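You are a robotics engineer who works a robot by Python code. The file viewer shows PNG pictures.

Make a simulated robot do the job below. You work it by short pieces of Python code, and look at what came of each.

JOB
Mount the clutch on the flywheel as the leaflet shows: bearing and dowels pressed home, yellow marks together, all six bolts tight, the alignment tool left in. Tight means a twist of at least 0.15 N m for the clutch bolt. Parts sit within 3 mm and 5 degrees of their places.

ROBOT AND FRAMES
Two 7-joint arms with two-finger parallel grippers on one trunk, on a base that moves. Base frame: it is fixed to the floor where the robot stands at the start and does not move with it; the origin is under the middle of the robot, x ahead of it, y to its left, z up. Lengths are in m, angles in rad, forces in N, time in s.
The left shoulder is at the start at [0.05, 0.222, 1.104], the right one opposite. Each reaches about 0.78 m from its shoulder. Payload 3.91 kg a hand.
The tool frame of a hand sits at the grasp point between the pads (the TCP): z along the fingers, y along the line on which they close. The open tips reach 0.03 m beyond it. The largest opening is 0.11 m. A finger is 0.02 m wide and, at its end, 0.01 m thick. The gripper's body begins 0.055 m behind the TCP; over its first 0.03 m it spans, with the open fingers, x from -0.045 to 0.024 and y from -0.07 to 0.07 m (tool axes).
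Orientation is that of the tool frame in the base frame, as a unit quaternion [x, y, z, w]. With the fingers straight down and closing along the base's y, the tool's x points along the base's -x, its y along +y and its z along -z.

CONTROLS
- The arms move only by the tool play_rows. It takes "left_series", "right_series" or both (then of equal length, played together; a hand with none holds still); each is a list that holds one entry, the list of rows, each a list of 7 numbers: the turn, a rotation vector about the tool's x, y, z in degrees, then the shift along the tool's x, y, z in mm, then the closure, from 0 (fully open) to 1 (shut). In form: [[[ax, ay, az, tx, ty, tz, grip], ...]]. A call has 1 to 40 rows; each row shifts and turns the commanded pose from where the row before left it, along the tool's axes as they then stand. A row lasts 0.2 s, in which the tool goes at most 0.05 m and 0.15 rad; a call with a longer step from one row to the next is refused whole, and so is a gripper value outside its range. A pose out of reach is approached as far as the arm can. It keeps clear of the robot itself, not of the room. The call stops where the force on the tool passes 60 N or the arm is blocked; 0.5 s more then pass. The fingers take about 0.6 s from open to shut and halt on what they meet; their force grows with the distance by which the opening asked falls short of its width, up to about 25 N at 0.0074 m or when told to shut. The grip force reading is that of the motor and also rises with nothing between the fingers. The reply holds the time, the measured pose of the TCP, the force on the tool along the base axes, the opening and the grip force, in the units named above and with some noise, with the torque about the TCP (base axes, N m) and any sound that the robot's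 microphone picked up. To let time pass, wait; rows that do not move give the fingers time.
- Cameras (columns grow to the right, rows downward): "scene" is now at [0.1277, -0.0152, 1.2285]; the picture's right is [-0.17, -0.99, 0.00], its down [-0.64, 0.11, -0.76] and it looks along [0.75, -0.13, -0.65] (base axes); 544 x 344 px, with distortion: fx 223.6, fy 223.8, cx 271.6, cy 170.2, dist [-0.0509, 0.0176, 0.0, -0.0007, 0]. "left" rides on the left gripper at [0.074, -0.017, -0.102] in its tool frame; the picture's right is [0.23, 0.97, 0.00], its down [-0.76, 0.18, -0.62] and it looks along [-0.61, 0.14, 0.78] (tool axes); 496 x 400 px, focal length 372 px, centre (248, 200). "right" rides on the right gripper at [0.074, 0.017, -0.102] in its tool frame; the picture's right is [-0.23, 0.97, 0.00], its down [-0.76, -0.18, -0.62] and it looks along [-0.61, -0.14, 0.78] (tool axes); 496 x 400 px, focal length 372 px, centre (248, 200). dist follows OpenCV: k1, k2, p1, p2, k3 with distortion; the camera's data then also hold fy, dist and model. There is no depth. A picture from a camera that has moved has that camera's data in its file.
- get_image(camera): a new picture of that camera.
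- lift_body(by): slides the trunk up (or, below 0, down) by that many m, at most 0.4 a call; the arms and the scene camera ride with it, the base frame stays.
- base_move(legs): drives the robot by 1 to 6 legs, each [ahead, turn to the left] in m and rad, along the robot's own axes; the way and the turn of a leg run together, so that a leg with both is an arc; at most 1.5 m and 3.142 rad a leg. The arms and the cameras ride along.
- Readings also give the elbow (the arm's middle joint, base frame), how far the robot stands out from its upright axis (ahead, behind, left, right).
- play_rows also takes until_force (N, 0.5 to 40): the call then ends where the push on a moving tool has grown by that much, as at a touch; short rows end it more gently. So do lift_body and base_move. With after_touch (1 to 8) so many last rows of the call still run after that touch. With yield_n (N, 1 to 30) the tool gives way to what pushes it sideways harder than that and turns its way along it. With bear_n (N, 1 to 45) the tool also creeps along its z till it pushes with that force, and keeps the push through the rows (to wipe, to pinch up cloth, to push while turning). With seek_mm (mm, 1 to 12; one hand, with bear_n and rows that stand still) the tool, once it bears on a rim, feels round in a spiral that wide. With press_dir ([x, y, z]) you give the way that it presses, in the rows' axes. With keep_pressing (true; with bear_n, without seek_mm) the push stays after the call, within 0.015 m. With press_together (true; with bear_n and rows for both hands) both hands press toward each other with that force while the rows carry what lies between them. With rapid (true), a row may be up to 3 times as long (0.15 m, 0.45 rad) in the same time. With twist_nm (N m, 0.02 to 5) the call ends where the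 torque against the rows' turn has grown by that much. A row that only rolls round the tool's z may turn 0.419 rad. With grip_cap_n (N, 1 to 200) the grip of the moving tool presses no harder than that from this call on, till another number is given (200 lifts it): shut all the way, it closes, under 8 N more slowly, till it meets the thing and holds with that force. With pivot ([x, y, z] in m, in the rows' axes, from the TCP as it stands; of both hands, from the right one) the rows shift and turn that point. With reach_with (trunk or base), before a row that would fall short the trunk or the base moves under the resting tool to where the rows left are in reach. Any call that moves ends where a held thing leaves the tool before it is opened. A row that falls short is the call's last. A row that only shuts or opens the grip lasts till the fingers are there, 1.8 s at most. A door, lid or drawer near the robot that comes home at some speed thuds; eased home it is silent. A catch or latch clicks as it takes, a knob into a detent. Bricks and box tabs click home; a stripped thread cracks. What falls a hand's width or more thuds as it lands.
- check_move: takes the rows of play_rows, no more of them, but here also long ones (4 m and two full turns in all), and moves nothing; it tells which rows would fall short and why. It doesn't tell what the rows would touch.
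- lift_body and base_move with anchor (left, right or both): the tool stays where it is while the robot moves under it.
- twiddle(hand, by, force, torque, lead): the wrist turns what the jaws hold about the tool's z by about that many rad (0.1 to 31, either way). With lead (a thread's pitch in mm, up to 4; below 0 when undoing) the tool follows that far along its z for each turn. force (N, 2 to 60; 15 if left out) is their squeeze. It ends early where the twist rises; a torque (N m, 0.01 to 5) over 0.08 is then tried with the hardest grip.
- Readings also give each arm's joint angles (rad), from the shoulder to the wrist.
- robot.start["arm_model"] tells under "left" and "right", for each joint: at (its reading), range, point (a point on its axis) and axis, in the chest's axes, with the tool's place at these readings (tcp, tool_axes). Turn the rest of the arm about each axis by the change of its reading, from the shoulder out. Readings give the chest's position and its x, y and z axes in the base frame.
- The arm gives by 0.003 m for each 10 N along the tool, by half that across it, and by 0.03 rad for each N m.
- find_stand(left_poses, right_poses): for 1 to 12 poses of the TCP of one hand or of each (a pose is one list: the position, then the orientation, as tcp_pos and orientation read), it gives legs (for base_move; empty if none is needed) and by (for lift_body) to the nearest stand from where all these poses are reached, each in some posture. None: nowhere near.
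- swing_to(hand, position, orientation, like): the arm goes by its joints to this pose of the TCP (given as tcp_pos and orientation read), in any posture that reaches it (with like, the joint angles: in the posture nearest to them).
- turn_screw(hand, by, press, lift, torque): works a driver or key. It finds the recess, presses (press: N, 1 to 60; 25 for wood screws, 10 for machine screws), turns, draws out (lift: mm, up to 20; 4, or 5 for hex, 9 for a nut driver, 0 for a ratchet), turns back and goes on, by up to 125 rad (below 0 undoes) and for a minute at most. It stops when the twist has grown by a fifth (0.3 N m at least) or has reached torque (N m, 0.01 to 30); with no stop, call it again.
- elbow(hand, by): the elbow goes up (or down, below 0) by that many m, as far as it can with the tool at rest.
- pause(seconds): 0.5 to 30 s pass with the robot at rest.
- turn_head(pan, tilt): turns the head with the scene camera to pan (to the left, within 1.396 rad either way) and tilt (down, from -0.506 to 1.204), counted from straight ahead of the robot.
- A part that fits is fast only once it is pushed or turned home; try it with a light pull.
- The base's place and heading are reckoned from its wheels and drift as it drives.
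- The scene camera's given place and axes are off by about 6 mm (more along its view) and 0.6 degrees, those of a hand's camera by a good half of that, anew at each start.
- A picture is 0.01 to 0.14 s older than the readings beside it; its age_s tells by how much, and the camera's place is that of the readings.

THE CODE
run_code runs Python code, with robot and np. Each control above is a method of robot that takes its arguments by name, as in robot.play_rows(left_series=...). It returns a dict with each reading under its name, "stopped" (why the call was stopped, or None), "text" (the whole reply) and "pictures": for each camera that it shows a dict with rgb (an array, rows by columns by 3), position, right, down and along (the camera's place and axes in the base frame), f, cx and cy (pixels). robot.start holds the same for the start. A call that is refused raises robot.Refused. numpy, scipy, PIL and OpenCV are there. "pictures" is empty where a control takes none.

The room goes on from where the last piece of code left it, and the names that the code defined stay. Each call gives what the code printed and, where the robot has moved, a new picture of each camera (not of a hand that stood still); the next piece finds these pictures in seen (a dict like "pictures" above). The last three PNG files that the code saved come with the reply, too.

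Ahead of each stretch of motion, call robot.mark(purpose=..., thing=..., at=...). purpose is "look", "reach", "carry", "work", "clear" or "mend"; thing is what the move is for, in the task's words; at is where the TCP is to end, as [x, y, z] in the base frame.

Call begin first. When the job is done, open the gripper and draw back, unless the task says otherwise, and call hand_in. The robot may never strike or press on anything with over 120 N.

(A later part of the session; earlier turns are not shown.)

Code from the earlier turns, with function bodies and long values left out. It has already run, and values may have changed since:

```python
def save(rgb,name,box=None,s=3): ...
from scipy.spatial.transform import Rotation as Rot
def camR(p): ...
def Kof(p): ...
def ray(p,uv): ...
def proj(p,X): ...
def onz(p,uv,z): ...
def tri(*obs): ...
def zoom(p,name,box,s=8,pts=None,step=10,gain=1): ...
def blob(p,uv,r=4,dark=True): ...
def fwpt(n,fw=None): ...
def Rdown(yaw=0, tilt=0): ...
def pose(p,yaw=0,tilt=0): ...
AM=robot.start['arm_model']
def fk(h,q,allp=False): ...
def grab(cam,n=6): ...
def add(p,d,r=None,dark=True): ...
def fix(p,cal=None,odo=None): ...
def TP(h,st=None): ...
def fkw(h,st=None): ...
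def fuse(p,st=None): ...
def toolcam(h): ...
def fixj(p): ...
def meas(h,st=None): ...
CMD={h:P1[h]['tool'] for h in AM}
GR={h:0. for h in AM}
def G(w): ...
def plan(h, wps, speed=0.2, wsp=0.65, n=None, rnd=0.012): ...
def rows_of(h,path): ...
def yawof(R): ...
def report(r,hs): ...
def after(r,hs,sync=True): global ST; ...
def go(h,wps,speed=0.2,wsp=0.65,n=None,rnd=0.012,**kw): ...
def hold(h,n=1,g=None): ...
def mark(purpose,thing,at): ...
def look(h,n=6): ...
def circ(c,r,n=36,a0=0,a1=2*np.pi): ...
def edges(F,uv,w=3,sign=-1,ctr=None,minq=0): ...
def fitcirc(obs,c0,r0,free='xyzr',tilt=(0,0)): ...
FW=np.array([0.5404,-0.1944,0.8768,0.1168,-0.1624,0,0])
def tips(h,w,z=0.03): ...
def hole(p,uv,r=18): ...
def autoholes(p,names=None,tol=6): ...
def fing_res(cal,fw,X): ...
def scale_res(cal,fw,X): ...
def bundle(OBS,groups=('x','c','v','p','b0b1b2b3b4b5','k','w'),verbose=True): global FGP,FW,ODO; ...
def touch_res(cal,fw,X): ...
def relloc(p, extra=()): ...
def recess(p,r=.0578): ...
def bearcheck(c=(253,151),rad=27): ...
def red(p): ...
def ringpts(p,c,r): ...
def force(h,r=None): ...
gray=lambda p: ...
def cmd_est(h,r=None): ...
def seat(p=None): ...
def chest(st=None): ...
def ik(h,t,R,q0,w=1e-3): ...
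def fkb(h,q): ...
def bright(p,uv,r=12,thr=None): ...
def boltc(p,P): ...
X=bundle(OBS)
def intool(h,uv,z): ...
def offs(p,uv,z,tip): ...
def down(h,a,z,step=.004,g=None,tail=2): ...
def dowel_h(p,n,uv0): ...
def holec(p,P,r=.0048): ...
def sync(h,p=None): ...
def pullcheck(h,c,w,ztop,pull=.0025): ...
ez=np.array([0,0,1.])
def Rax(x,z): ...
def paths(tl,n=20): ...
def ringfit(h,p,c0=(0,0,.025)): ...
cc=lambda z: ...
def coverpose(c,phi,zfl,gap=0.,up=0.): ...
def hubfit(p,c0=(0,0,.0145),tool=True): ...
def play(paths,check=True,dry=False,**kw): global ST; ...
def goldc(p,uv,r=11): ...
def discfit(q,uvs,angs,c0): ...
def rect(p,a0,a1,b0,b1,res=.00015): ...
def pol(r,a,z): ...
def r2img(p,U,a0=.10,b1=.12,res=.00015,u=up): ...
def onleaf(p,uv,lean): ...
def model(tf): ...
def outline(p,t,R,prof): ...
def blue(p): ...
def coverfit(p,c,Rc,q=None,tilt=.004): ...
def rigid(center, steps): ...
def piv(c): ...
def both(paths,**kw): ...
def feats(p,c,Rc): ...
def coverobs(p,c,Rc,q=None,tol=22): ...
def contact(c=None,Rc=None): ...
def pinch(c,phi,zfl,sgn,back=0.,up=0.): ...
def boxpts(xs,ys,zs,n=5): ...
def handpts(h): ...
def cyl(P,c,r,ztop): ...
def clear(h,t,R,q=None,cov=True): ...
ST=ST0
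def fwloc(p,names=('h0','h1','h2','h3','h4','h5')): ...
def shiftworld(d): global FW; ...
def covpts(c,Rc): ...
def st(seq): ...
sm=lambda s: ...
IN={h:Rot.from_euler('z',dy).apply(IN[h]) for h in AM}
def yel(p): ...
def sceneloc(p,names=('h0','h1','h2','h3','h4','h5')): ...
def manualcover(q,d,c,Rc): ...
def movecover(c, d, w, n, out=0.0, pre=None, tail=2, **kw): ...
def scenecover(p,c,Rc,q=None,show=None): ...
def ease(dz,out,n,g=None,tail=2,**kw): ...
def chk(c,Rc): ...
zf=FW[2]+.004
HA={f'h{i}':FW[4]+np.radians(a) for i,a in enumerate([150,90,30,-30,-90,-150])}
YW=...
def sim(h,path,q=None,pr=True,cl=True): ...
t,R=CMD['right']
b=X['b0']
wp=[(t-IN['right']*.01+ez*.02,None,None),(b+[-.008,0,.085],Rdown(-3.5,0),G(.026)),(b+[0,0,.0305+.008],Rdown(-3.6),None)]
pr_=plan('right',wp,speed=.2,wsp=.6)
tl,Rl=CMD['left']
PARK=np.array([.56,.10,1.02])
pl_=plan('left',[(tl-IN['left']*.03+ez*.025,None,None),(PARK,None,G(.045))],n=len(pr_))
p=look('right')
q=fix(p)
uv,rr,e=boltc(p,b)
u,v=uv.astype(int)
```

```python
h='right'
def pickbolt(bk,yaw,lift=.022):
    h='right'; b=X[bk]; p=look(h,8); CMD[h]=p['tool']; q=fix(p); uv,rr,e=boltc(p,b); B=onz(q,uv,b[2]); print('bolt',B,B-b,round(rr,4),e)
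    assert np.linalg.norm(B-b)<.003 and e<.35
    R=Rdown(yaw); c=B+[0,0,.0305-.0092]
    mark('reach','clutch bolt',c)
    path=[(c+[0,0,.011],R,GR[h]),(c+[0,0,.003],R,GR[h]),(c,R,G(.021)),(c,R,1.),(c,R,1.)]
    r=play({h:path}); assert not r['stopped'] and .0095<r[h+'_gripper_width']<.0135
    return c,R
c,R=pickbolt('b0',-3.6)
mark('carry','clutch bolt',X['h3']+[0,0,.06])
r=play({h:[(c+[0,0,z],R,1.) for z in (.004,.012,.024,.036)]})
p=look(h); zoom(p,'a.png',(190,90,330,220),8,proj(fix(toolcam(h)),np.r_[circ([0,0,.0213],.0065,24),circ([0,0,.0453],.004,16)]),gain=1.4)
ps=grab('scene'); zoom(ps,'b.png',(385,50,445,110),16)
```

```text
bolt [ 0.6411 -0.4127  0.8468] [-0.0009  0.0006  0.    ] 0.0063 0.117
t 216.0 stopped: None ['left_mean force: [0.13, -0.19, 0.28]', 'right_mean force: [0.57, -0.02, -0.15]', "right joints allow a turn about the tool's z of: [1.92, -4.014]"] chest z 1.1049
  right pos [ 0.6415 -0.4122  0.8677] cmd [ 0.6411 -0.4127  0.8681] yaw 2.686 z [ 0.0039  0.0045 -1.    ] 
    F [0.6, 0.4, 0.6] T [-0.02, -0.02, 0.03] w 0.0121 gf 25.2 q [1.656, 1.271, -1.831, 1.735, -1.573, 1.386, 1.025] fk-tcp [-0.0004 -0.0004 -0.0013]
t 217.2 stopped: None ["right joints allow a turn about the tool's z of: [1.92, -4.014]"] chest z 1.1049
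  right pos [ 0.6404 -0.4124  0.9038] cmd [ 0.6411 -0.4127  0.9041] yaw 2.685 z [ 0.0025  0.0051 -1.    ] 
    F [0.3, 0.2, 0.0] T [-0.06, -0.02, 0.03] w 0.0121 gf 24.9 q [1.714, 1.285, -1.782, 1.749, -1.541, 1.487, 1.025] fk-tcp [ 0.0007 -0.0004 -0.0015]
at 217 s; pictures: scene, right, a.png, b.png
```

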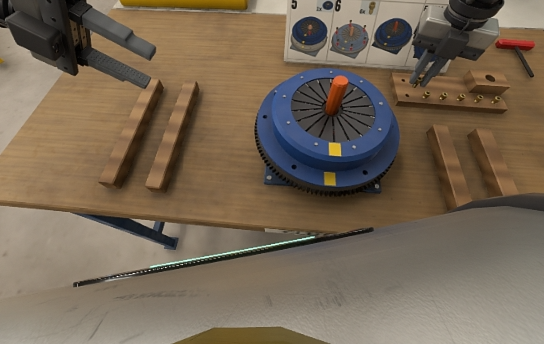

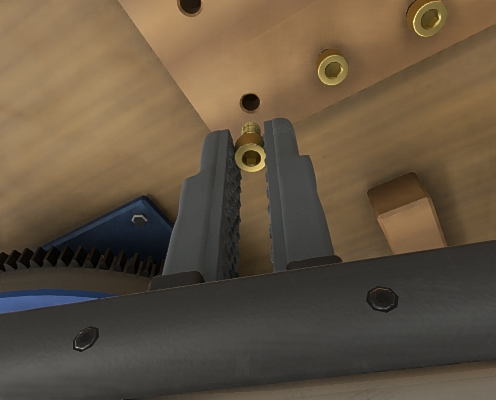

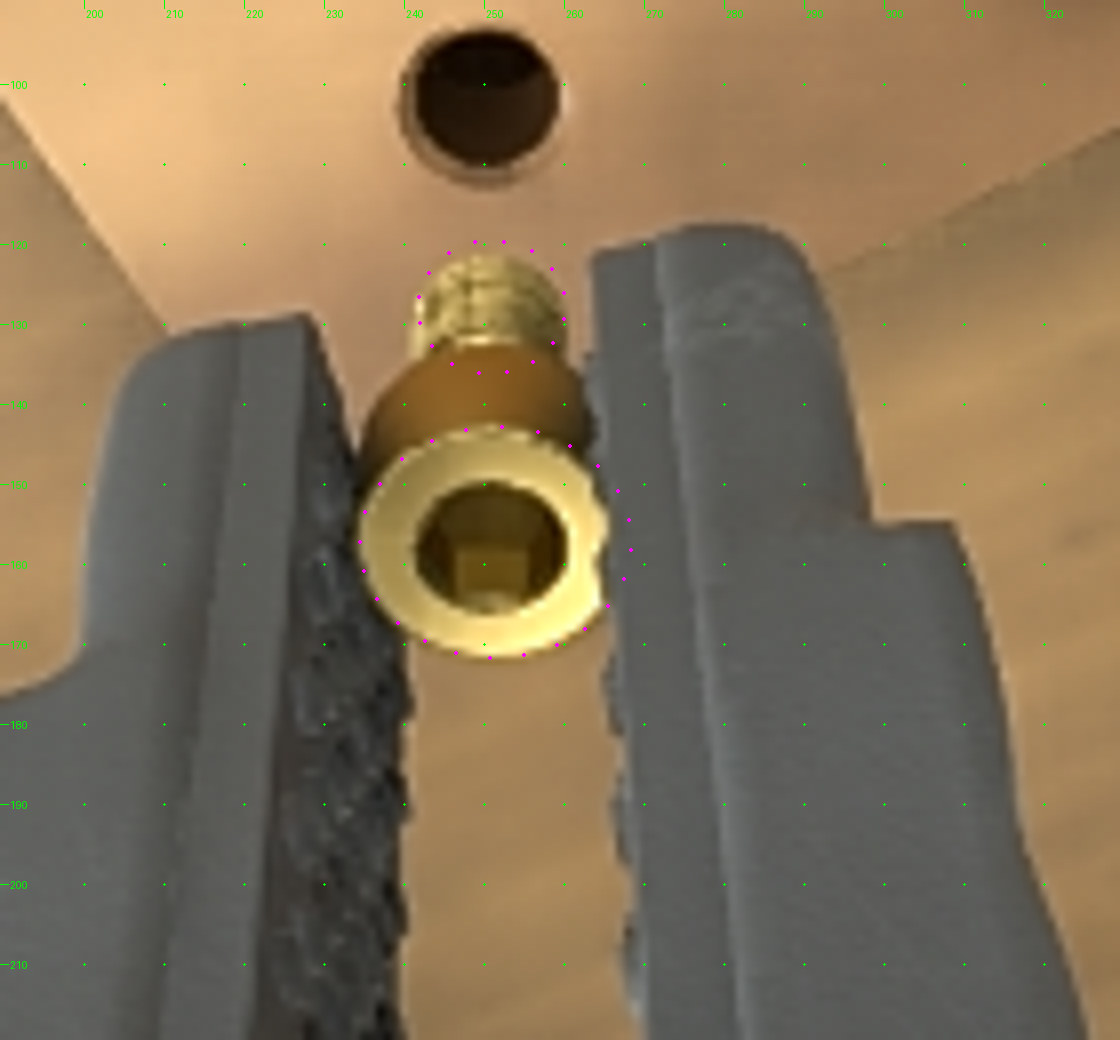

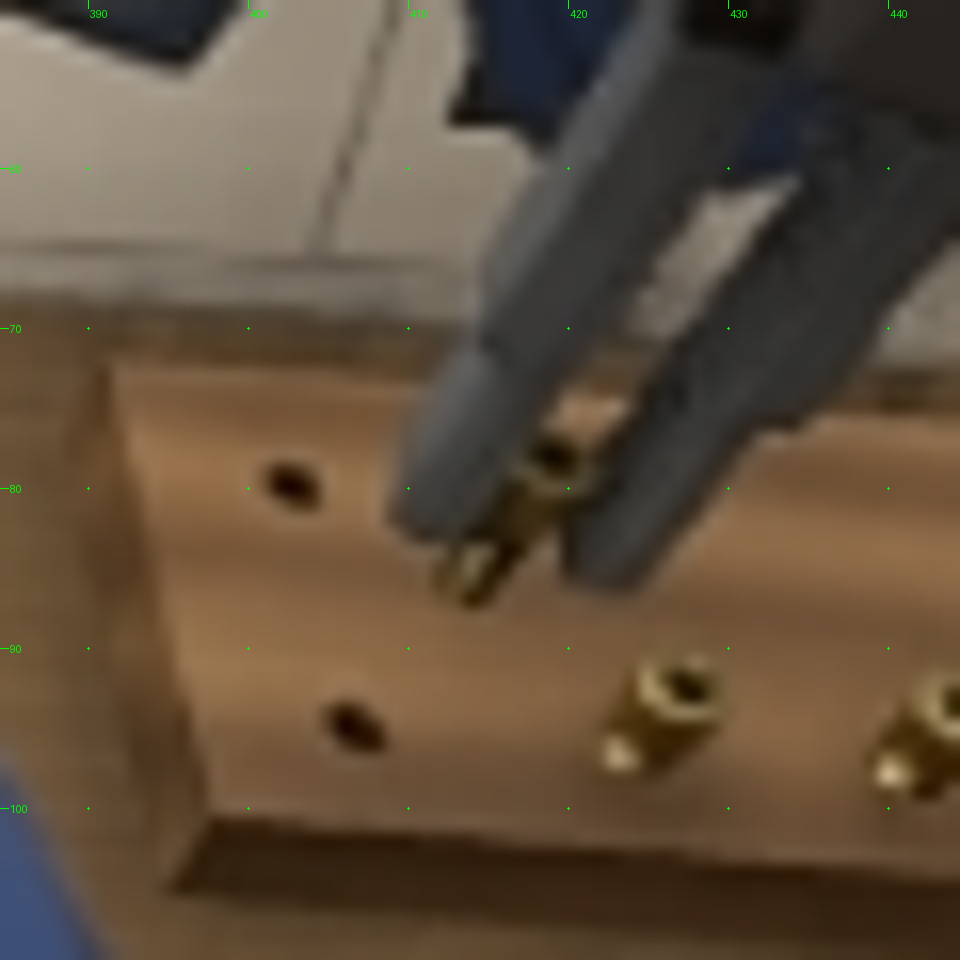

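```python
TIPB=np.array([0,0,.045])
def seehole(k,show='a.png'):
    h='right'; p=look(h,8); q=fix(p); H=X[k]+[0,0,.004]; uv0=proj(q,H); uv=hole(p,uv0,16)
    F=np.asarray(p['rgb'],float)[...,2]; P=onz(q,uv if uv is not None else uv0,H[2])
    for w in (3,2):
        E=edges(F,proj(q,circ(P,.0045,32)),w,1); x,e=fitcirc([(q,E)],P,.0045,'xyr'); P=x[:3]
    tc=fix(toolcam(h)); t,R=p['tool']
    a=np.asarray(p['rgb'],float); E=edges(a[...,1],proj(tc,circ([0,0,.0213],.0064,48)),3,-1); E=E[E[:,0]<262]; xb,eb=fitcirc([(tc,E)],[0,0,.0213],.0064,'xyr')
    d=P-(t+R.apply(TIPB+[xb[0],xb[1],0]))
    print(k,'hole',P,P-H,'r %.4f'%x[3],e,'| head in tool',xb[:4],eb,'| off',d)
    if show: zoom(p,show,(190,70,320,190),8,np.r_[proj(q,circ(P,x[3],20)),proj(tc,np.r_[circ(xb[:3],xb[3],24),circ([xb[0],xb[1],.0437],.004,16)])],gain=1.4)
    return p,P,xb[:3],e
k='h3'; R=Rdown(YW[k]); top=X[k]+[0,0,.004+.045+.018]; t=CMD[h][0]
r=go(h,[(np.r_[t[:2]*.65+top[:2]*.35,top[2]+.004],None,None),(top,R,None)],speed=.18)
p,P,xb,e=seehole(k)
```

```text
t 218.8 stopped: None ["right joints allow a turn about the tool's z of: [1.222, -4.712]"] chest z 1.108
  right pos [ 0.6313 -0.2674  0.9461] cmd [ 0.6312 -0.268   0.9458] yaw 2.454 z [ 0.0047 -0.0005 -1.    ] 
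    F [-0.4, -0.3, -0.5] T [-0.01, 0.01, 0.02] w 0.0121 gf 25.1 q [1.763, 0.983, -1.717, 1.888, -1.47, 1.548, 1.693] fk-tcp [ 0.0001 -0.0004  0.0005]
h3 hole [ 0.631  -0.268   0.8828] [-0.0002 -0.      0.    ] r 0.0043 0.092 | head in tool [-0.     -0.0003  0.0213  0.0063] 0.189 | off [-0.0003 -0.0005 -0.0182]
at 219 s; pictures: scene, right, a.png
```

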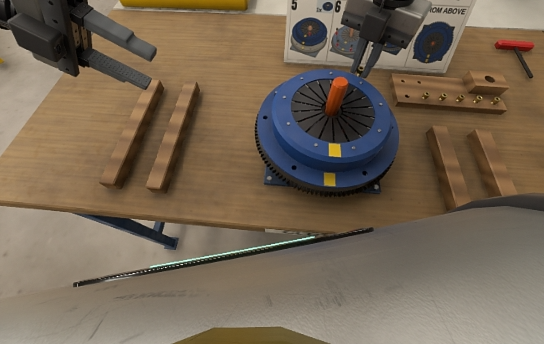

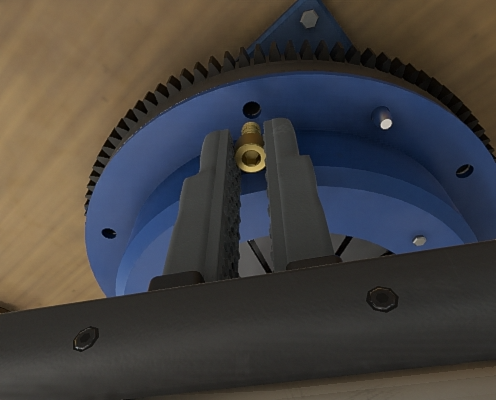

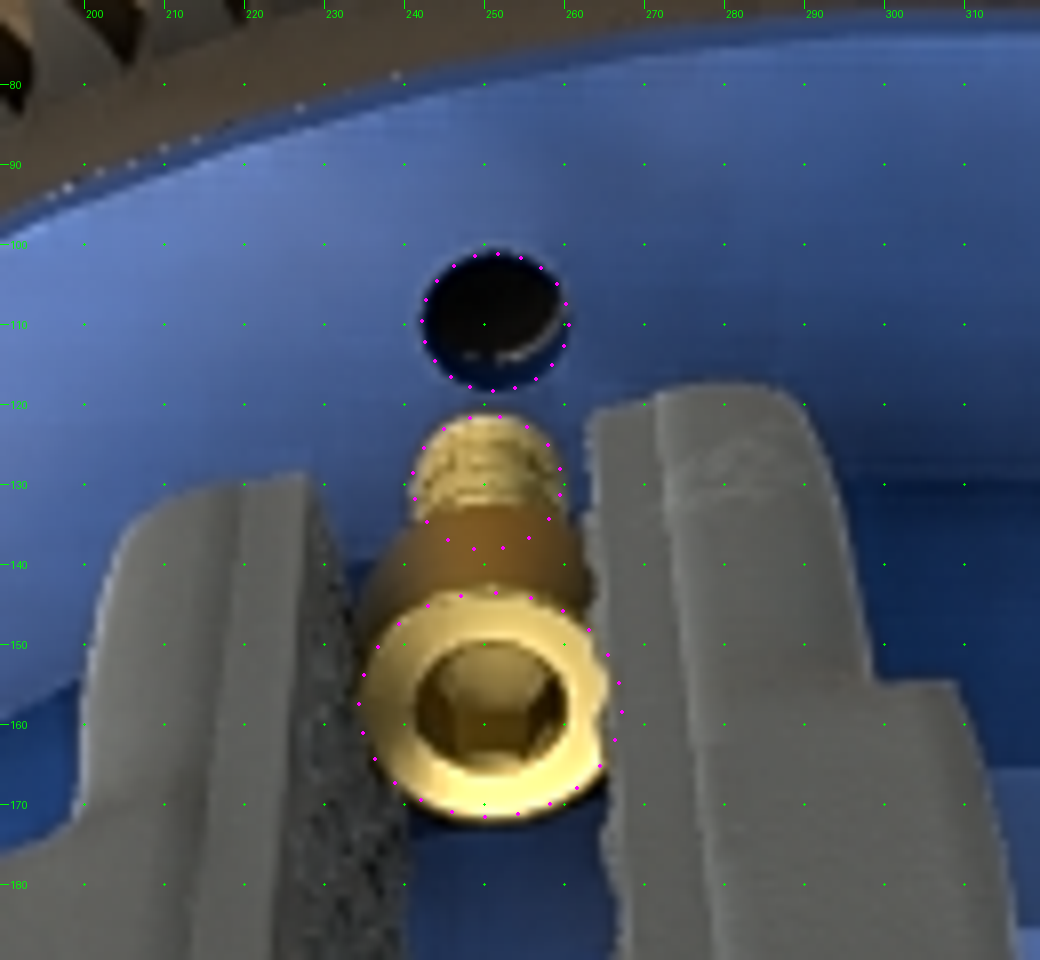

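```python
t,Rm=p['tool']; d=P-(t+Rm.apply(TIPB)); print(d); a=CMD[h][0]+np.r_[d[:2]*.7,0]; R=CMD[h][1]
mark('carry','clutch bolt',np.r_[a[:2],.92])
path=[(np.r_[a[:2],z],R,1.) for z in (.941,.936,.931,.928,.926,.924,.922,.920,.918,.916,.9145,.9145)]
r=play({h:path},until_force=3)
p=look(h,8); print(p['tool'][0], 'head top over flange',p['tool'][0][2]-.0213-zf)
tc=fix(toolcam(h)); zoom(p,'a.png',(190,80,320,200),8,proj(tc,np.r_[circ([0,0,.0213],.0065,24)]),gain=1.4)
```

```text
[-0.0002 -0.0003 -0.0182]
t 221.7 stopped: stopped in row 12 (right hand): the force on the tool changed by as much as was asked; the commanded pose now lies on the row's line, as far along as the tool got ["right joints allow a turn about the tool's z of: [1.222, -4.538]", "stopped in row 12 (right hand): the force on the tool changed by as much as was asked; the commanded pose now lies on the row's line, as far along as the tool got"] chest z 1.1075
  right pos [ 0.6307 -0.2678  0.9176] cmd [ 0.6311 -0.2682  0.9175] yaw 2.456 z [ 0.0041  0.0033 -1.    ] 
    F [0.6, -0.7, 0.1] T [0.03, 0.01, 0.02] w 0.0121 gf 25.3 q [1.735, 0.983, -1.775, 1.892, -1.508, 1.473, 1.691] fk-tcp [-0.0011  0.0001  0.0007]
[ 0.631  -0.2681  0.9171] head top over flange 0.01293479610358017
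at 222 s; pictures: scene, right, a.png
```

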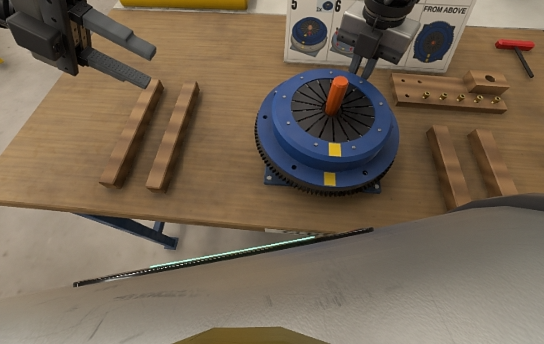

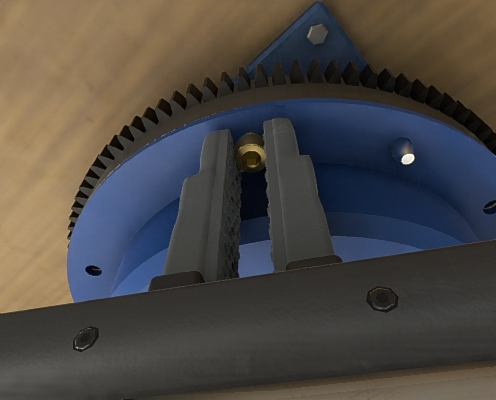

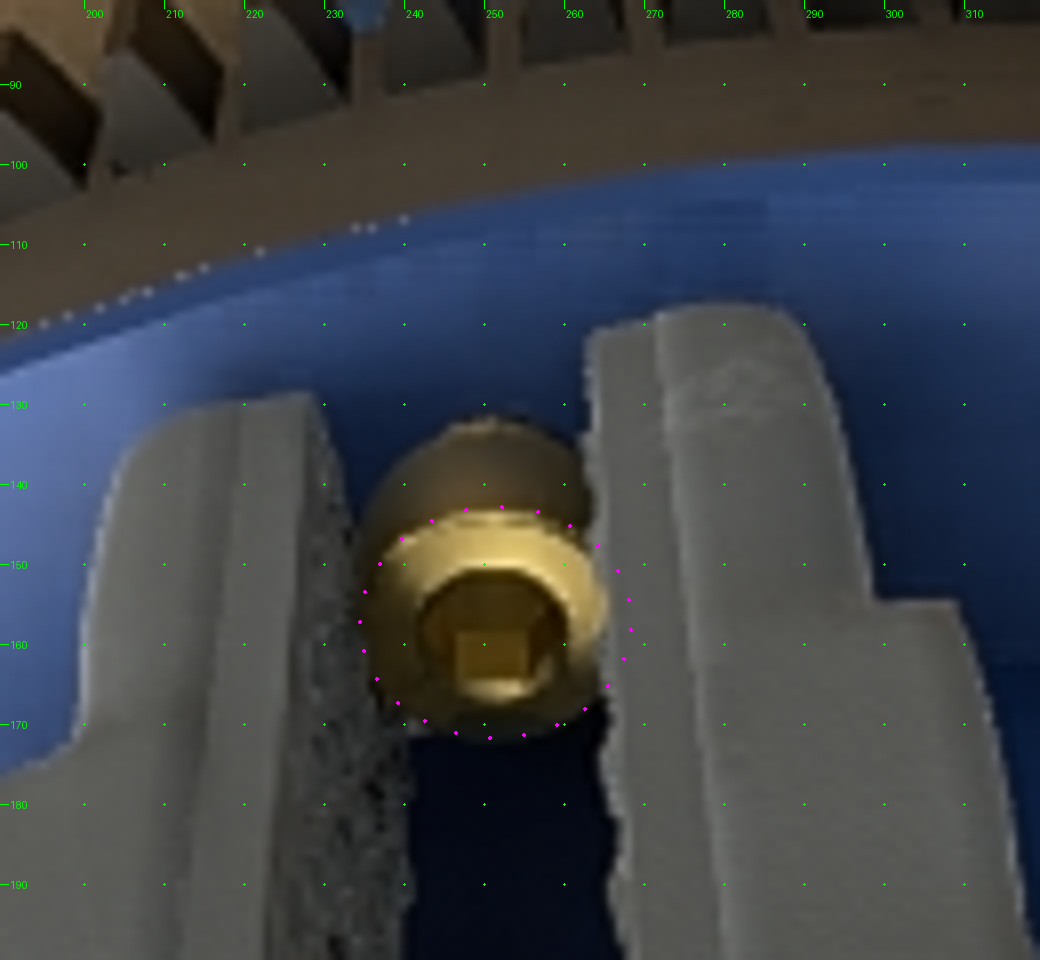

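```python
def rad(k): return np.array([np.cos(HA[k]),np.sin(HA[k]),0])
def yawpath(pts,y0,y1,f0=0.,f1=1.):
    # yaw spread along the way
    P=np.array([CMD['right'][0]]+[x[0] for x in pts]); s=np.r_[0,np.cumsum(np.linalg.norm(np.diff(P[:,:2],axis=0),axis=1))]; s=np.clip((s/s[-1]-f0)/(f1-f0),0,1)
    return [(x[0],Rdown(y0+(y1-y0)*s[i+1]),x[1]) for i,x in enumerate(pts)]
def tipclear(path,held=False):
    o=9
    for t,R,g in path:
        w=max(.11*(1-g),.013)/2
        P=np.r_[boxpts((-.01,.01),(w,w+.01),(.015,.0305),3),boxpts((-.01,.01),(-w-.01,-w),(.015,.0305),3),boxpts((-.0105,.0105),(-w-.015,w+.015),(-.05,.015),4)]
        if held: P=np.r_[P,[[0,0,.046]]]
        P=t+R.apply(P); o=min(o,cyl(P,FW,.104,zf+.033),cyl(P,FW,.098,zf+.041),cyl(P,FW,.013,.978))
    return round(float(o),4)
def tobolt(k,bk,y0,y1,via=(),dry=False):
    h='right'; t,R=CMD[h]; b=X[bk]; g=G(.025)
    pts=[(t+ez*.022+rad(k)*.001,g)]+[(np.array(v),g) for v in via]+[(b+[0,0,.085]+.25*np.r_[(t-b)[:2],0]*(0.12/max(np.linalg.norm((t-b)[:2]),.12)),g),(b+[0,0,.0305+.010],g)]
    g0=GR[h]; GR[h]=g; path=[(t,R,G(.021))]+plan(h,yawpath(pts,y0,y1),speed=.2,wsp=.68,rnd=.009); GR[h]=g0
    print('tipclear',tipclear(path)); 
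    if dry: sim(h,path); return path
    mark('clear','clutch bolt',path[2][0]) if False else None
    mark('reach','clutch bolt',path[-1][0]); return play({h:path})
def tohole(k,y0,via=(),dry=False):
    h='right'; t,R=CMD[h]; top=X[k]+[0,0,.004+.045+.018]
    pts=[(t+ez*.032,1.)]+[(np.array(v),1.) for v in via]+[(top+rad(k)*.035+ez*.004,1.),(top,1.)]
    path=plan(h,yawpath(pts,y0,YW[k],0,.9),speed=.19,wsp=.68,rnd=.009); path=[(t+ez*.004,R,1.)]+path
    print('tipclear',tipclear(path,True))
    if dry: sim(h,path); return path
    mark('carry','clutch bolt',top); return play({h:path})
def insert(k,p,P,xb):
    h='right'; t,Rm=p['tool']; d=P-(t+Rm.apply(TIPB+[xb[0],0,0])); a=CMD[h][0]+np.r_[d[:2]*.8,0]; R=CMD[h][1]; dz=CMD[h][0][2]-t[2]
    mark('carry','clutch bolt',np.r_[a[:2],.917])
    r=play({h:[(np.r_[a[:2],z+dz],R,1.) for z in (.941,.936,.931,.927,.923,.920,.918,.916,.9145,.914,.914)]},until_force=3)
    p=look(h,8); top=p['tool'][0][2]-.0213-zf; print('head top over flange %.4f'%top); return top
path=tobolt('h3','b1',YW['h3'],-4.3,dry=True); print(np.array([x[0] for x in path]).round(4))
assert tipclear(path)>.001
r=tobolt('h3','b1',YW['h3'],-4.3)
c,R=pickbolt('b1',-4.3)
YW['h4']=-4.82
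path=tohole('h4',-4.3,dry=True); print(np.array([x[0] for x in path]).round(4))
assert tipclear(path,True)>.001
r=tohole('h4',-4.3)
p,P,xb,e=seehole('h4')
```

```text
tipclear 0.0028
right 9 q [ 1.71  1.35 -1.83  1.69 -1.56  1.44  1.61] err 0.0000 {'table': 0.122, 'fly': 0.079, 'tool': 0.057, 'leaf': 0.086, 'cover': 0.05, 'arm-tool': 0.121}
[[ 0.6311 -0.2682  0.9175]
 [ 0.6316 -0.2698  0.9317]
 [ 0.6324 -0.2965  0.9381]
 [ 0.633  -0.3308  0.9364]
 [ 0.6337 -0.3651  0.9347]
 [ 0.6343 -0.3994  0.9329]
 [ 0.6349 -0.4287  0.9224]
 [ 0.6353 -0.4443  0.9   ]
 [ 0.6355 -0.4529  0.8872]]
tipclear 0.0028
t 224.2 stopped: None ["right joints allow a turn about the tool's z of: [1.396, -4.538]"] chest z 1.1075
  right pos [ 0.6335 -0.4519  0.8861] cmd [ 0.6355 -0.4529  0.8872] yaw 1.982 z [ 0.0046  0.0059 -1.    ] 
    F [-0.7, 0.3, -0.8] T [-0.01, -0.01, 0.01] w 0.0251 gf 0.0 q [1.656, 1.36, -1.77, 1.705, -1.566, 1.447, 1.611] fk-tcp [ 0.0001 -0.0016  0.0016]
bolt [ 0.635  -0.452   0.8467] [-0.0005  0.0009  0.    ] 0.0063 0.131
t 225.9 stopped: None ['left_mean force: [0.04, 0.07, -0.1]', 'right_mean force: [-0.03, -0.07, 0.31]', "right joints allow a turn about the tool's z of: [1.396, -4.538]"] chest z 1.1075
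  right pos [ 0.6361 -0.4524  0.869 ] cmd [ 0.635 -0.452  0.868] yaw 1.984 z [ 0.001  -0.0013 -1.    ] 
    F [-0.4, 0.2, -0.2] T [0.02, 0.01, -0.01] w 0.0117 gf 25.3 q [1.618, 1.342, -1.785, 1.686, -1.58, 1.401, 1.609] fk-tcp [-0.0001  0.0001 -0.0001]
tipclear 0.0028
right 9 q [ 1.77  1.33 -1.67  2.32 -1.47  1.61  2.78] err 0.0000 {'table': 0.107, 'fly': 0.095, 'tool': 0.061, 'leaf': 0.079, 'cover': 0.074, 'arm-tool': 0.144}
[[ 0.635  -0.452   0.872 ]
 [ 0.6349 -0.4519  0.8837]
 [ 0.6216 -0.4398  0.9056]
 [ 0.5968 -0.4173  0.916 ]
 [ 0.572  -0.3947  0.9265]
 [ 0.5472 -0.3722  0.9369]
 [ 0.523  -0.3493  0.9469]
 [ 0.5193 -0.325   0.9476]
 [ 0.5218 -0.3095  0.9458]]
tipclear 0.0028
t 228.2 stopped: None ["right joints allow a turn about the tool's z of: [0.175, -5.76]"] chest z 1.1054
  right pos [ 0.524  -0.3081  0.9458] cmd [ 0.5218 -0.3095  0.9458] yaw 1.463 z [ 0.0015 -0.0059 -1.    ] 
    F [0.2, 1.0, -0.3] T [0.01, -0.01, -0.05] w 0.0117 gf 25.1 q [1.799, 1.321, -1.696, 2.318, -1.47, 1.607, 2.782] fk-tcp [ 0.      0.0008 -0.0009]
h4 hole [ 0.5222 -0.3093  0.8828] [0.0004 0.0002 0.    ] r 0.0044 0.09 | head in tool [-0.0009 -0.0001  0.0213  0.0064] 0.159 | off [-0.0024 -0.001  -0.0181]
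at 228 s; pictures: scene, right, a.png
```

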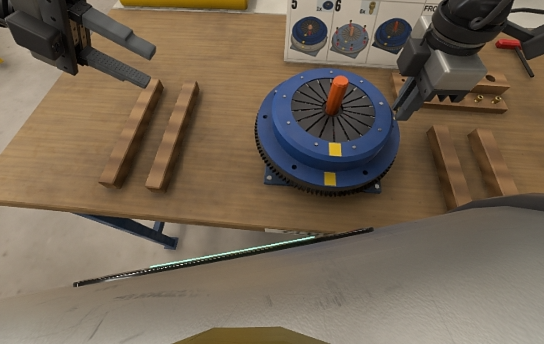

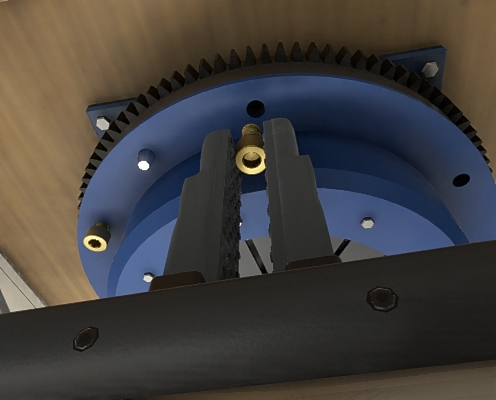

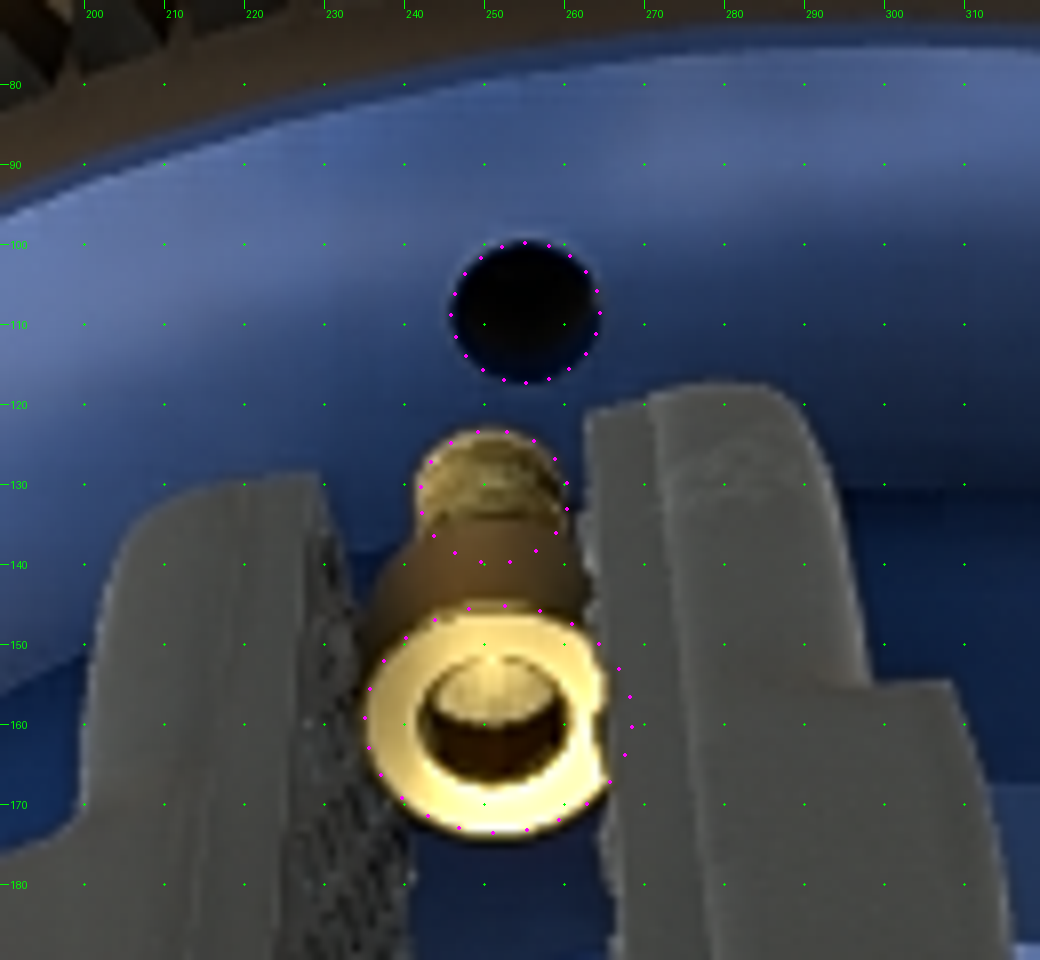

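```python
def insert(k,p,P,xb):
    h='right'; tip=TIPB+[xb[0],0,0]; t,Rm=p['tool']; d=P-(t+Rm.apply(tip)); a=CMD[h][0]+np.r_[d[:2]*.8,0]; R=CMD[h][1]; dz=CMD[h][0][2]-t[2]
    mark('carry','clutch bolt',np.r_[a[:2],.917])
    r=play({h:[(np.r_[a[:2],z+dz],R,1.) for z in (.940,.934,.9315)]})
    p=look(h,8); t,Rm=p['tool']; d=P-(t+Rm.apply(tip)); print('second',d); a=CMD[h][0]+np.r_[d[:2]*.7,0]; dz=CMD[h][0][2]-t[2]
    r=play({h:[(np.r_[a[:2],z+dz],R,1.) for z in (.929,.925,.921,.918,.916,.9145,.914,.914)]},until_force=3)
    p=look(h,8); top=p['tool'][0][2]-.0213-zf; print('head top over flange %.4f'%top); return top
top=insert('h4',p,P,xb)
```

```text
t 229.3 stopped: None ["right joints allow a turn about the tool's z of: [0.175, -5.76]"] chest z 1.1078
  right pos [ 0.5209 -0.3114  0.9309] cmd [ 0.5199 -0.3103  0.9314] yaw 1.464 z [ 0.001  -0.0012 -1.    ] 
    F [0.2, 0.1, 0.2] T [0.0, 0.02, 0.01] w 0.0117 gf 25.4 q [1.803, 1.335, -1.768, 2.332, -1.513, 1.555, 2.777] fk-tcp [ 0.0002  0.0006 -0.0001]
second [ 0.0012  0.0012 -0.0032]
t 231.0 stopped: stopped in row 6 (right hand): the force on the tool changed by as much as was asked; the commanded pose now lies on the row's line, as far along as the tool got ["right joints allow a turn about the tool's z of: [0.175, -5.76]", "stopped in row 6 (right hand): the force on the tool changed by as much as was asked; the commanded pose now lies on the row's line, as far along as the tool got"] chest z 1.1077
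  right pos [ 0.5221 -0.3098  0.9163] cmd [ 0.5208 -0.3094  0.9168] yaw 1.463 z [ 0.0012 -0.001  -1.    ] 
    F [-0.2, 0.8, -1.1] T [0.0, 0.01, 0.05] w 0.0117 gf 25.2 q [1.766, 1.332, -1.787, 2.332, -1.557, 1.52, 2.782] fk-tcp [-0.0013 -0.0013  0.0005]
head top over flange 0.0128
at 231 s; pictures: scene, right
```

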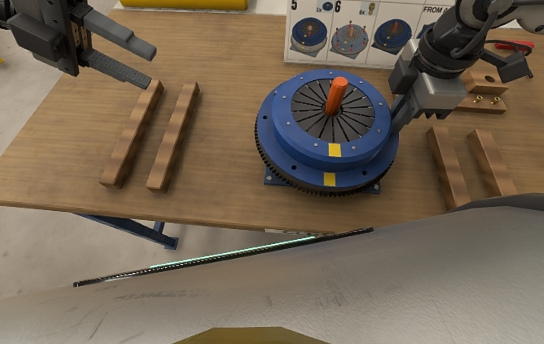

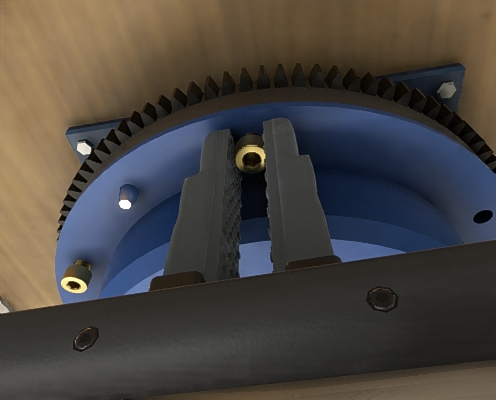

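```python
def pickbolt(bk,yaw):
    h='right'; b=X[bk]; p=look(h,8); t,Rm=p['tool']; print('meas-cmd',t-CMD[h][0],(CMD[h][1].inv()*Rm).as_rotvec()); CMD[h]=(CMD[h][0]+.35*(t-CMD[h][0]),CMD[h][1])
    q=fix(p); uv,rr,e=boltc(p,b); B=onz(q,uv,b[2]); print('bolt',B,B-b,round(rr,4),e); PICS[bk]=p
    assert np.linalg.norm(B-b)<.003 and e<.35
    R=Rdown(yaw); c=B+[0,0,.0305-.0092]
    mark('reach','clutch bolt',c)
    path=[(c+[0,0,.011],R,GR[h]),(c+[0,0,.003],R,GR[h]),(c,R,G(.021)),(c,R,1.),(c,R,1.)]
    r=play({h:path}); assert not r['stopped'] and .0095<r[h+'_gripper_width']<.0135
    return c,R
PICS={}
def insert(k,p,P,xb):
    h='right'; tip=TIPB+[xb[0],0,0]; t,Rm=p['tool']; R=CMD[h][1]; e=(t+Rm.apply(tip))-(CMD[h][0]+R.apply(tip)); a=P-R.apply(tip)-.35*e; dz=-.35*e[2]
    mark('carry','clutch bolt',np.r_[a[:2],.917])
    r=play({h:[(np.r_[a[:2],z+dz],R,1.) for z in (.941,.936,.931,.927,.923,.920,.918,.916,.9145,.914,.914)]},until_force=3)
    p=look(h,8); top=p['tool'][0][2]-.0213-zf; print('head top over flange %.4f'%top); return top
path=tobolt('h4','b2',YW['h4'],-3.8,dry=True); assert tipclear(path)>.001
r=tobolt('h4','b2',YW['h4'],-3.8)
c,R=pickbolt('b2',-3.8)
via=[(.675,-.29,.955)]
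path=tohole('h2',-3.8,via,dry=True); print(np.array([x[0] for x in path]).round(4))
assert tipclear(path,True)>.001
r=tohole('h2',-3.8,via)
p,P,xb,e=seehole('h2')
```

```text
tipclear 0.0024
right 11 q [ 1.71  1.41 -1.82  1.64 -1.56  1.45  0.99] err 0.0000 {'table': 0.122, 'fly': 0.078, 'tool': 0.057, 'leaf': 0.082, 'cover': 0.049, 'arm-tool': 0.121}
tipclear 0.0024
t 233.8 stopped: None ["right joints allow a turn about the tool's z of: [1.92, -3.84]"] chest z 1.1077
  right pos [ 0.6307 -0.4923  0.8868] cmd [ 0.6291 -0.4924  0.8873] yaw 2.483 z [-0.0035 -0.0039 -1.    ] 
    F [-0.2, 0.5, 0.3] T [0.02, 0.0, -0.01] w 0.0247 gf 0.0 q [1.634, 1.407, -1.744, 1.63, -1.569, 1.466, 0.99] fk-tcp [-0.0008 -0.0012 -0.0005]
meas-cmd [ 0.0023 -0.0002 -0.    ] [-0.0056  0.      0.0005]
bolt [ 0.6295 -0.4923  0.8468] [0.0004 0.     0.    ] 0.0063 0.118
t 235.3 stopped: None ['left_mean force: [0.16, -0.37, -0.07]', 'right_mean force: [0.1, 0.23, 0.11]', "right joints allow a turn about the tool's z of: [1.92, -3.84]"] chest z 1.1077
  right pos [ 0.6304 -0.4921  0.869 ] cmd [ 0.6295 -0.4923  0.8681] yaw 2.483 z [-0.0024 -0.0056 -1.    ] 
    F [0.2, -0.1, 0.5] T [-0.03, -0.03, 0.02] w 0.0125 gf 24.8 q [1.595, 1.401, -1.758, 1.625, -1.58, 1.412, 0.991] fk-tcp [-0.0003 -0.0013 -0.0005]
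tipclear 0.0032
right 14 q [ 1.69  0.62 -1.64  1.7  -1.47  1.56  0.82] err 0.0000 {'table': 0.107, 'fly': 0.099, 'tool': 0.061, 'leaf': 0.074, 'cover': 0.071, 'arm-tool': 0.127}
[[ 0.6295 -0.4923  0.8721]
 [ 0.6295 -0.4922  0.8846]
 [ 0.6341 -0.472   0.9056]
 [ 0.6419 -0.4372  0.9151]
 [ 0.6497 -0.4024  0.9245]
 [ 0.6575 -0.3676  0.934 ]
 [ 0.6654 -0.3328  0.9434]
 [ 0.6731 -0.2979  0.9526]
 [ 0.6765 -0.2616  0.954 ]
 [ 0.6783 -0.2247  0.9528]
 [ 0.6802 -0.1879  0.9515]
 [ 0.6816 -0.1517  0.9502]
 [ 0.6653 -0.1468  0.9477]
 [ 0.6499 -0.1525  0.9458]]
tipclear 0.0032
t 238.5 stopped: None ["right joints allow a turn about the tool's z of: [2.443, -3.84]"] chest z 1.1074
  right pos [ 0.6508 -0.1508  0.9461] cmd [ 0.6499 -0.1525  0.9458] yaw -2.777 z [-0.0011 -0.0034 -1.    ] 
    F [0.4, 0.1, -0.2] T [-0.01, -0.01, 0.04] w 0.0125 gf 25.3 q [1.733, 0.609, -1.691, 1.691, -1.442, 1.531, 0.815] fk-tcp [-0.0002  0.0001  0.0012]
h2 hole [ 0.6499 -0.1524  0.8828] [-0.      0.0001  0.    ] r 0.0044 0.131 | head in tool [-0.0002 -0.0001  0.0213  0.0057] 0.7 | off [-0.0011 -0.0014 -0.0186]
at 239 s; pictures: scene, right, a.png
```

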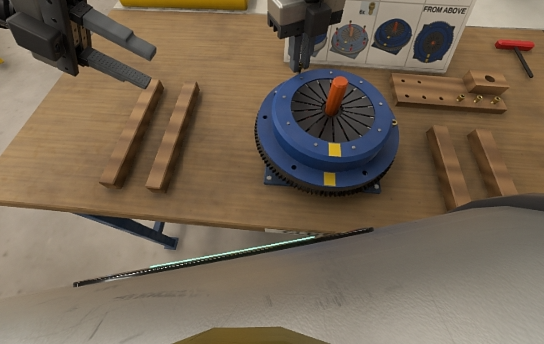

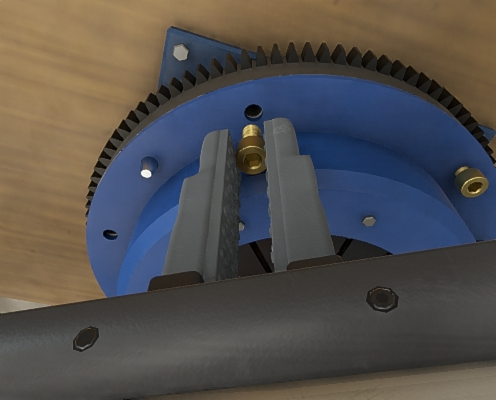

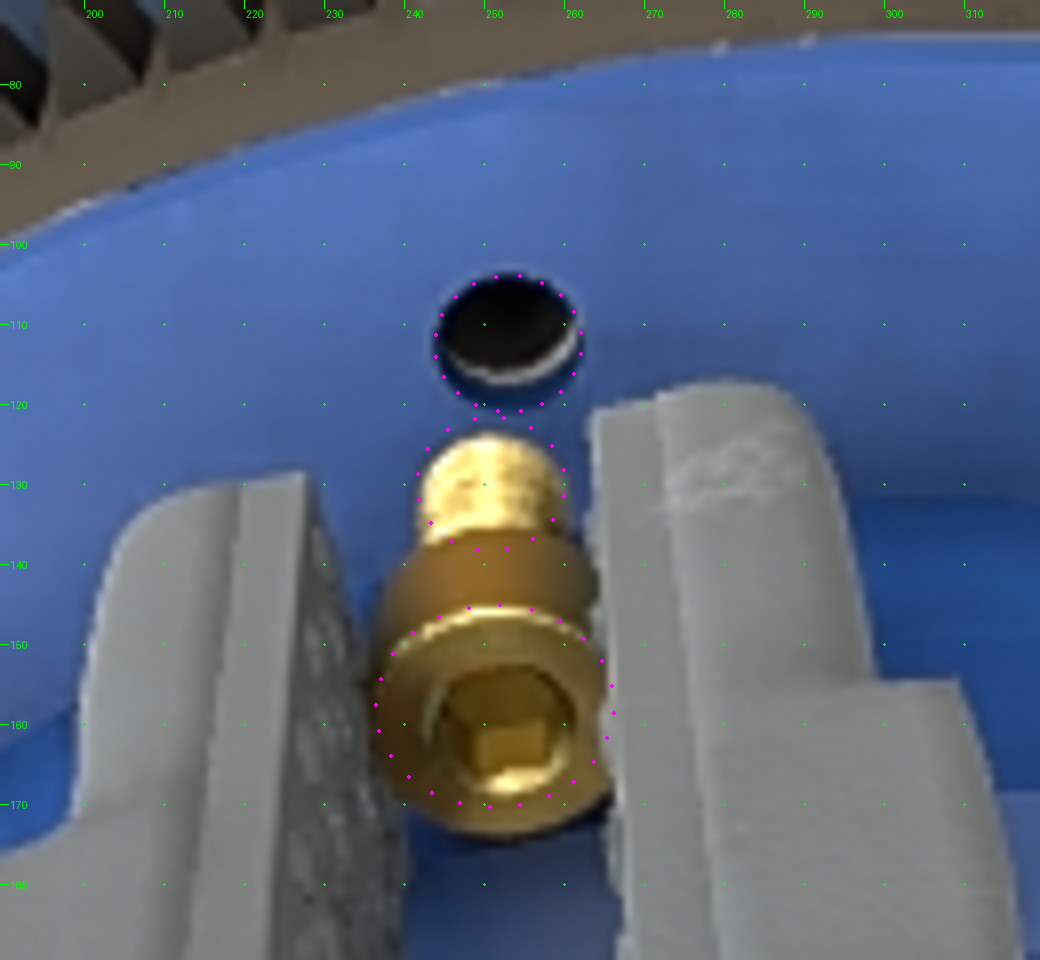

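```python
def tipx(p):
    a=np.asarray(p['rgb'],float)[:,249:253].mean(1); f=(a[:,0]-a[:,2])/(a[:,0]+a[:,2]+20); f=a[:,0]-.6*a[:,2]
    hi=f[127:131].mean(); i=127
    while f[i]>hi*.4 and i>112: i-=1
    v=i+(hi*.4-f[i])/(f[i+1]-f[i]); print('tip edge',round(v,2),f[116:131].round(0)); return np.array([-(v-121.2)*.00048,0,0])
xb=tipx(p); assert abs(xb[0])<.002
top=insert('h2',p,P,xb)
```

```text
tip edge 124.07 [ 24.  17.  -8. -18. -21. -15. -12.   1.  51. 124. 144. 143. 144. 137. 140.]
t 240.9 stopped: stopped in row 9 (right hand): the force on the tool changed by as much as was asked; the commanded pose now lies on the row's line, as far along as the tool got ["right joints allow a turn about the tool's z of: [2.094, -3.665]", "stopped in row 9 (right hand): the force on the tool changed by as much as was asked; the commanded pose now lies on the row's line, as far along as the tool got"] chest z 1.1074
  right pos [ 0.6515 -0.1516  0.9179] cmd [ 0.6508 -0.1525  0.9177] yaw -2.777 z [-0.0037 -0.0021 -1.    ] 
    F [0.0, -0.3, 0.4] T [0.01, 0.01, 0.03] w 0.0125 gf 24.9 q [1.682, 0.609, -1.716, 1.693, -1.487, 1.482, 0.817] fk-tcp [-0.001   0.0011  0.0004]
head top over flange 0.0138
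at 241 s; pictures: scene, right
```

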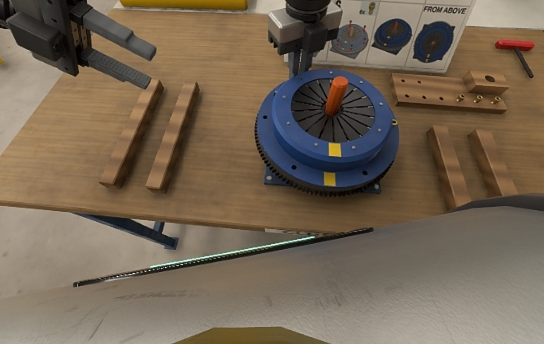

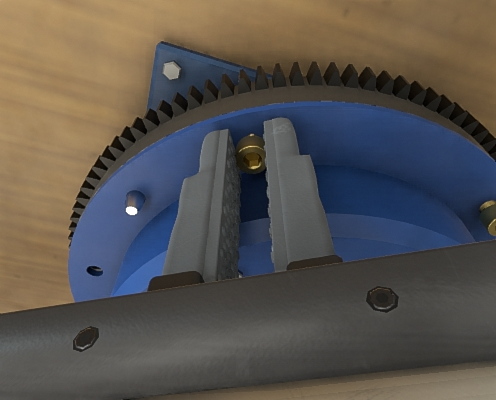

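```python
def tohole(k,y0,via=(),dry=False,over=False):
    h='right'; t,R=CMD[h]; top=X[k]+[0,0,.004+.045+.018]
    pts=[(t+ez*.032,1.)]+[(np.array(v),1.) for v in via]+[(top+rad(k)*.003+ez*.03 if over else top+rad(k)*.035+ez*.004,1.),(top,1.)]
    path=plan(h,yawpath(pts,y0,YW[k],0,.9),speed=.19,wsp=.68,rnd=.009); path=[(t+ez*.004,R,1.)]+path
    print('tipclear',tipclear(dense(path),True))
    if dry: sim(h,path); return dense(path)
    mark('carry','clutch bolt',top); return play({h:path})
def dense(path,m=3):
    o=[]
    for a,b in zip(path[:-1],path[1:]):
        w=(a[1].inv()*b[1]).as_rotvec()
        o+=[(a[0]+(b[0]-a[0])*s,a[1]*Rot.from_rotvec(w*s),a[2]+(b[2]-a[2])*s) for s in np.arange(m)/m]
    return o+[path[-1]]
via=[(.678,-.185,.955),(.672,-.28,.955)]
path=tobolt('h2','b3',YW['h2'],-2.25,via,dry=True); print(np.array([x[0] for x in path]).round(4),tipclear(dense(path))); assert tipclear(dense(path))>.001
r=tobolt('h2','b3',YW['h2'],-2.25,via)
c,R=pickbolt('b3',-2.25)
via=[(.618,-.31,.98),(.605,-.185,.985)]
path=tohole('h1',-2.25,via,dry=True,over=True); print(np.array([x[0] for x in path]).round(4))
assert tipclear(path,True)>.001
r=tohole('h1',-2.25,via,over=True)
p,P,xb,e=seehole('h1'); xb=tipx(p); print(xb)
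```

```text
tipclear 0.0036
right 14 q [ 1.67  1.46 -1.78  1.56 -1.56  1.46 -0.69] err 0.0000 {'table': 0.122, 'fly': 0.079, 'tool': 0.056, 'leaf': 0.085, 'cover': 0.05, 'arm-tool': 0.107}
[[ 0.6508 -0.1525  0.9177]
 [ 0.6524 -0.1534  0.9337]
 [ 0.6708 -0.1764  0.9508]
 [ 0.6764 -0.211   0.955 ]
 [ 0.674  -0.2489  0.955 ]
 [ 0.6704 -0.2866  0.9542]
 [ 0.6628 -0.3235  0.9505]
 [ 0.655  -0.3604  0.9466]
 [ 0.6471 -0.3973  0.9427]
 [ 0.6393 -0.4342  0.9389]
 [ 0.6315 -0.4711  0.935 ]
 [ 0.6249 -0.5049  0.9257]
 [ 0.6235 -0.5224  0.9014]
 [ 0.6227 -0.5319  0.8873]] 0.0036
tipclear 0.0036
t 244.4 stopped: None ["right joints allow a turn about the tool's z of: [3.665, -2.269]"] chest z 1.1081
  right pos [ 0.6229 -0.5316  0.8883] cmd [ 0.6227 -0.5319  0.8873] yaw -2.253 z [-0.002  -0.0023 -1.    ] 
    F [-0.3, -0.1, 1.3] T [-0.03, 0.01, -0.01] w 0.0251 gf 0.0 q [1.613, 1.461, -1.716, 1.559, -1.566, 1.471, -0.684] fk-tcp [-0.0011  0.001  -0.0008]
meas-cmd [0.0003 0.0001 0.0014] [ 0.0001 -0.0028  0.0033]
bolt [ 0.6224 -0.5309  0.8468] [-0.0004  0.0009  0.    ] 0.0064 0.186
t 246.0 stopped: None ['left_mean force: [-0.23, 0.27, -0.19]', 'right_mean force: [-0.34, -0.32, -0.35]', "right joints allow a turn about the tool's z of: [3.665, -2.269]"] chest z 1.1081
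  right pos [ 0.6223 -0.5312  0.8684] cmd [ 0.6224 -0.5309  0.8681] yaw -2.254 z [-0.0017 -0.0034 -1.    ] 
    F [-0.6, -0.2, -0.6] T [-0.03, 0.02, 0.02] w 0.0118 gf 24.6 q [1.571, 1.454, -1.733, 1.553, -1.571, 1.41, -0.681] fk-tcp [0.0004 0.0005 0.0003]
tipclear 0.0032
right 17 q [ 1.7   0.46 -1.61  1.92 -1.46  1.54  0.16] err 0.0000 {'table': 0.107, 'fly': 0.107, 'tool': 0.059, 'leaf': 0.078, 'cover': 0.078, 'arm-tool': 0.115}
[[ 0.6224 -0.5309  0.8721]
 [ 0.6224 -0.5309  0.8763]
 [ 0.6224 -0.5308  0.8804]
 [ 0.6224 -0.5308  0.8846]
 [ 0.6223 -0.5241  0.8922]
 [ 0.6221 -0.5174  0.8998]
 [ 0.622  -0.5108  0.9074]
 [ 0.6218 -0.4992  0.9115]
 [ 0.6215 -0.4877  0.9157]
 [ 0.6213 -0.4761  0.9199]
 [ 0.6211 -0.4646  0.9241]
 [ 0.6208 -0.4531  0.9283]
 [ 0.6206 -0.4415  0.9324]
 [ 0.6204 -0.43    0.9366]
 [ 0.6202 -0.4184  0.9408]
 [ 0.6199 -0.4069  0.945 ]
 [ 0.6197 -0.3953  0.9491]
 [ 0.6195 -0.3838  0.9533]
 [ 0.6192 -0.3722  0.9575]
 [ 0.619  -0.3607  0.9617]
 [ 0.6188 -0.3491  0.9659]
 [ 0.6185 -0.3376  0.97  ]
 [ 0.6181 -0.3259  0.9733]
 [ 0.6176 -0.3142  0.9767]
 [ 0.6171 -0.3025  0.98  ]
 [ 0.6159 -0.2903  0.9806]
 [ 0.6147 -0.2781  0.9812]
 [ 0.6134 -0.2659  0.9818]
 [ 0.6121 -0.2537  0.9823]
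 [ 0.6109 -0.2415  0.9827]
 [ 0.6096 -0.2293  0.9832]
 [ 0.6082 -0.2171  0.9837]
 [ 0.6069 -0.2049  0.9841]
 [ 0.6055 -0.1927  0.9846]
 [ 0.6017 -0.1812  0.984 ]
 [ 0.5978 -0.1697  0.9834]
 [ 0.5939 -0.1582  0.9828]
 [ 0.5892 -0.1468  0.9818]
 [ 0.5846 -0.1355  0.9809]
 [ 0.5799 -0.1242  0.9799]
 [ 0.5752 -0.1129  0.9789]
 [ 0.5706 -0.1017  0.9779]
 [ 0.5659 -0.0904  0.9769]
 [ 0.5638 -0.086   0.972 ]
 [ 0.5618 -0.0816  0.967 ]
 [ 0.5597 -0.0772  0.9621]
 [ 0.5596 -0.0776  0.9567]
 [ 0.5594 -0.0781  0.9513]
 [ 0.5593 -0.0786  0.9458]]
tipclear 0.0032
t 249.8 stopped: None ["right joints allow a turn about the tool's z of: [3.316, -3.142]"] chest z 1.1063
  right pos [ 0.5593 -0.0784  0.9453] cmd [ 0.5593 -0.0786  0.9458] yaw -1.735 z [-0.0057 -0.005  -1.    ] 
    F [0.8, -0.4, 0.8] T [0.02, -0.01, -0.01] w 0.0118 gf 24.7 q [1.745, 0.449, -1.665, 1.916, -1.424, 1.506, 0.157] fk-tcp [ 0.0013  0.0009 -0.0002]
h1 hole [ 0.5592 -0.0781  0.8828] [-0.0001  0.0005  0.    ] r 0.0045 0.354 | head in tool [-0.      0.0001  0.0213  0.0065] 0.228 | off [-0.0004  0.0007 -0.0176]
tip edge 121.26 [  2. -15. -21. -22.  -4.  24.  97. 128. 101. 117. 117. 115. 105. 106. 100.]
[-0.  0.  0.]
at 250 s; pictures: scene, right, a.png
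```

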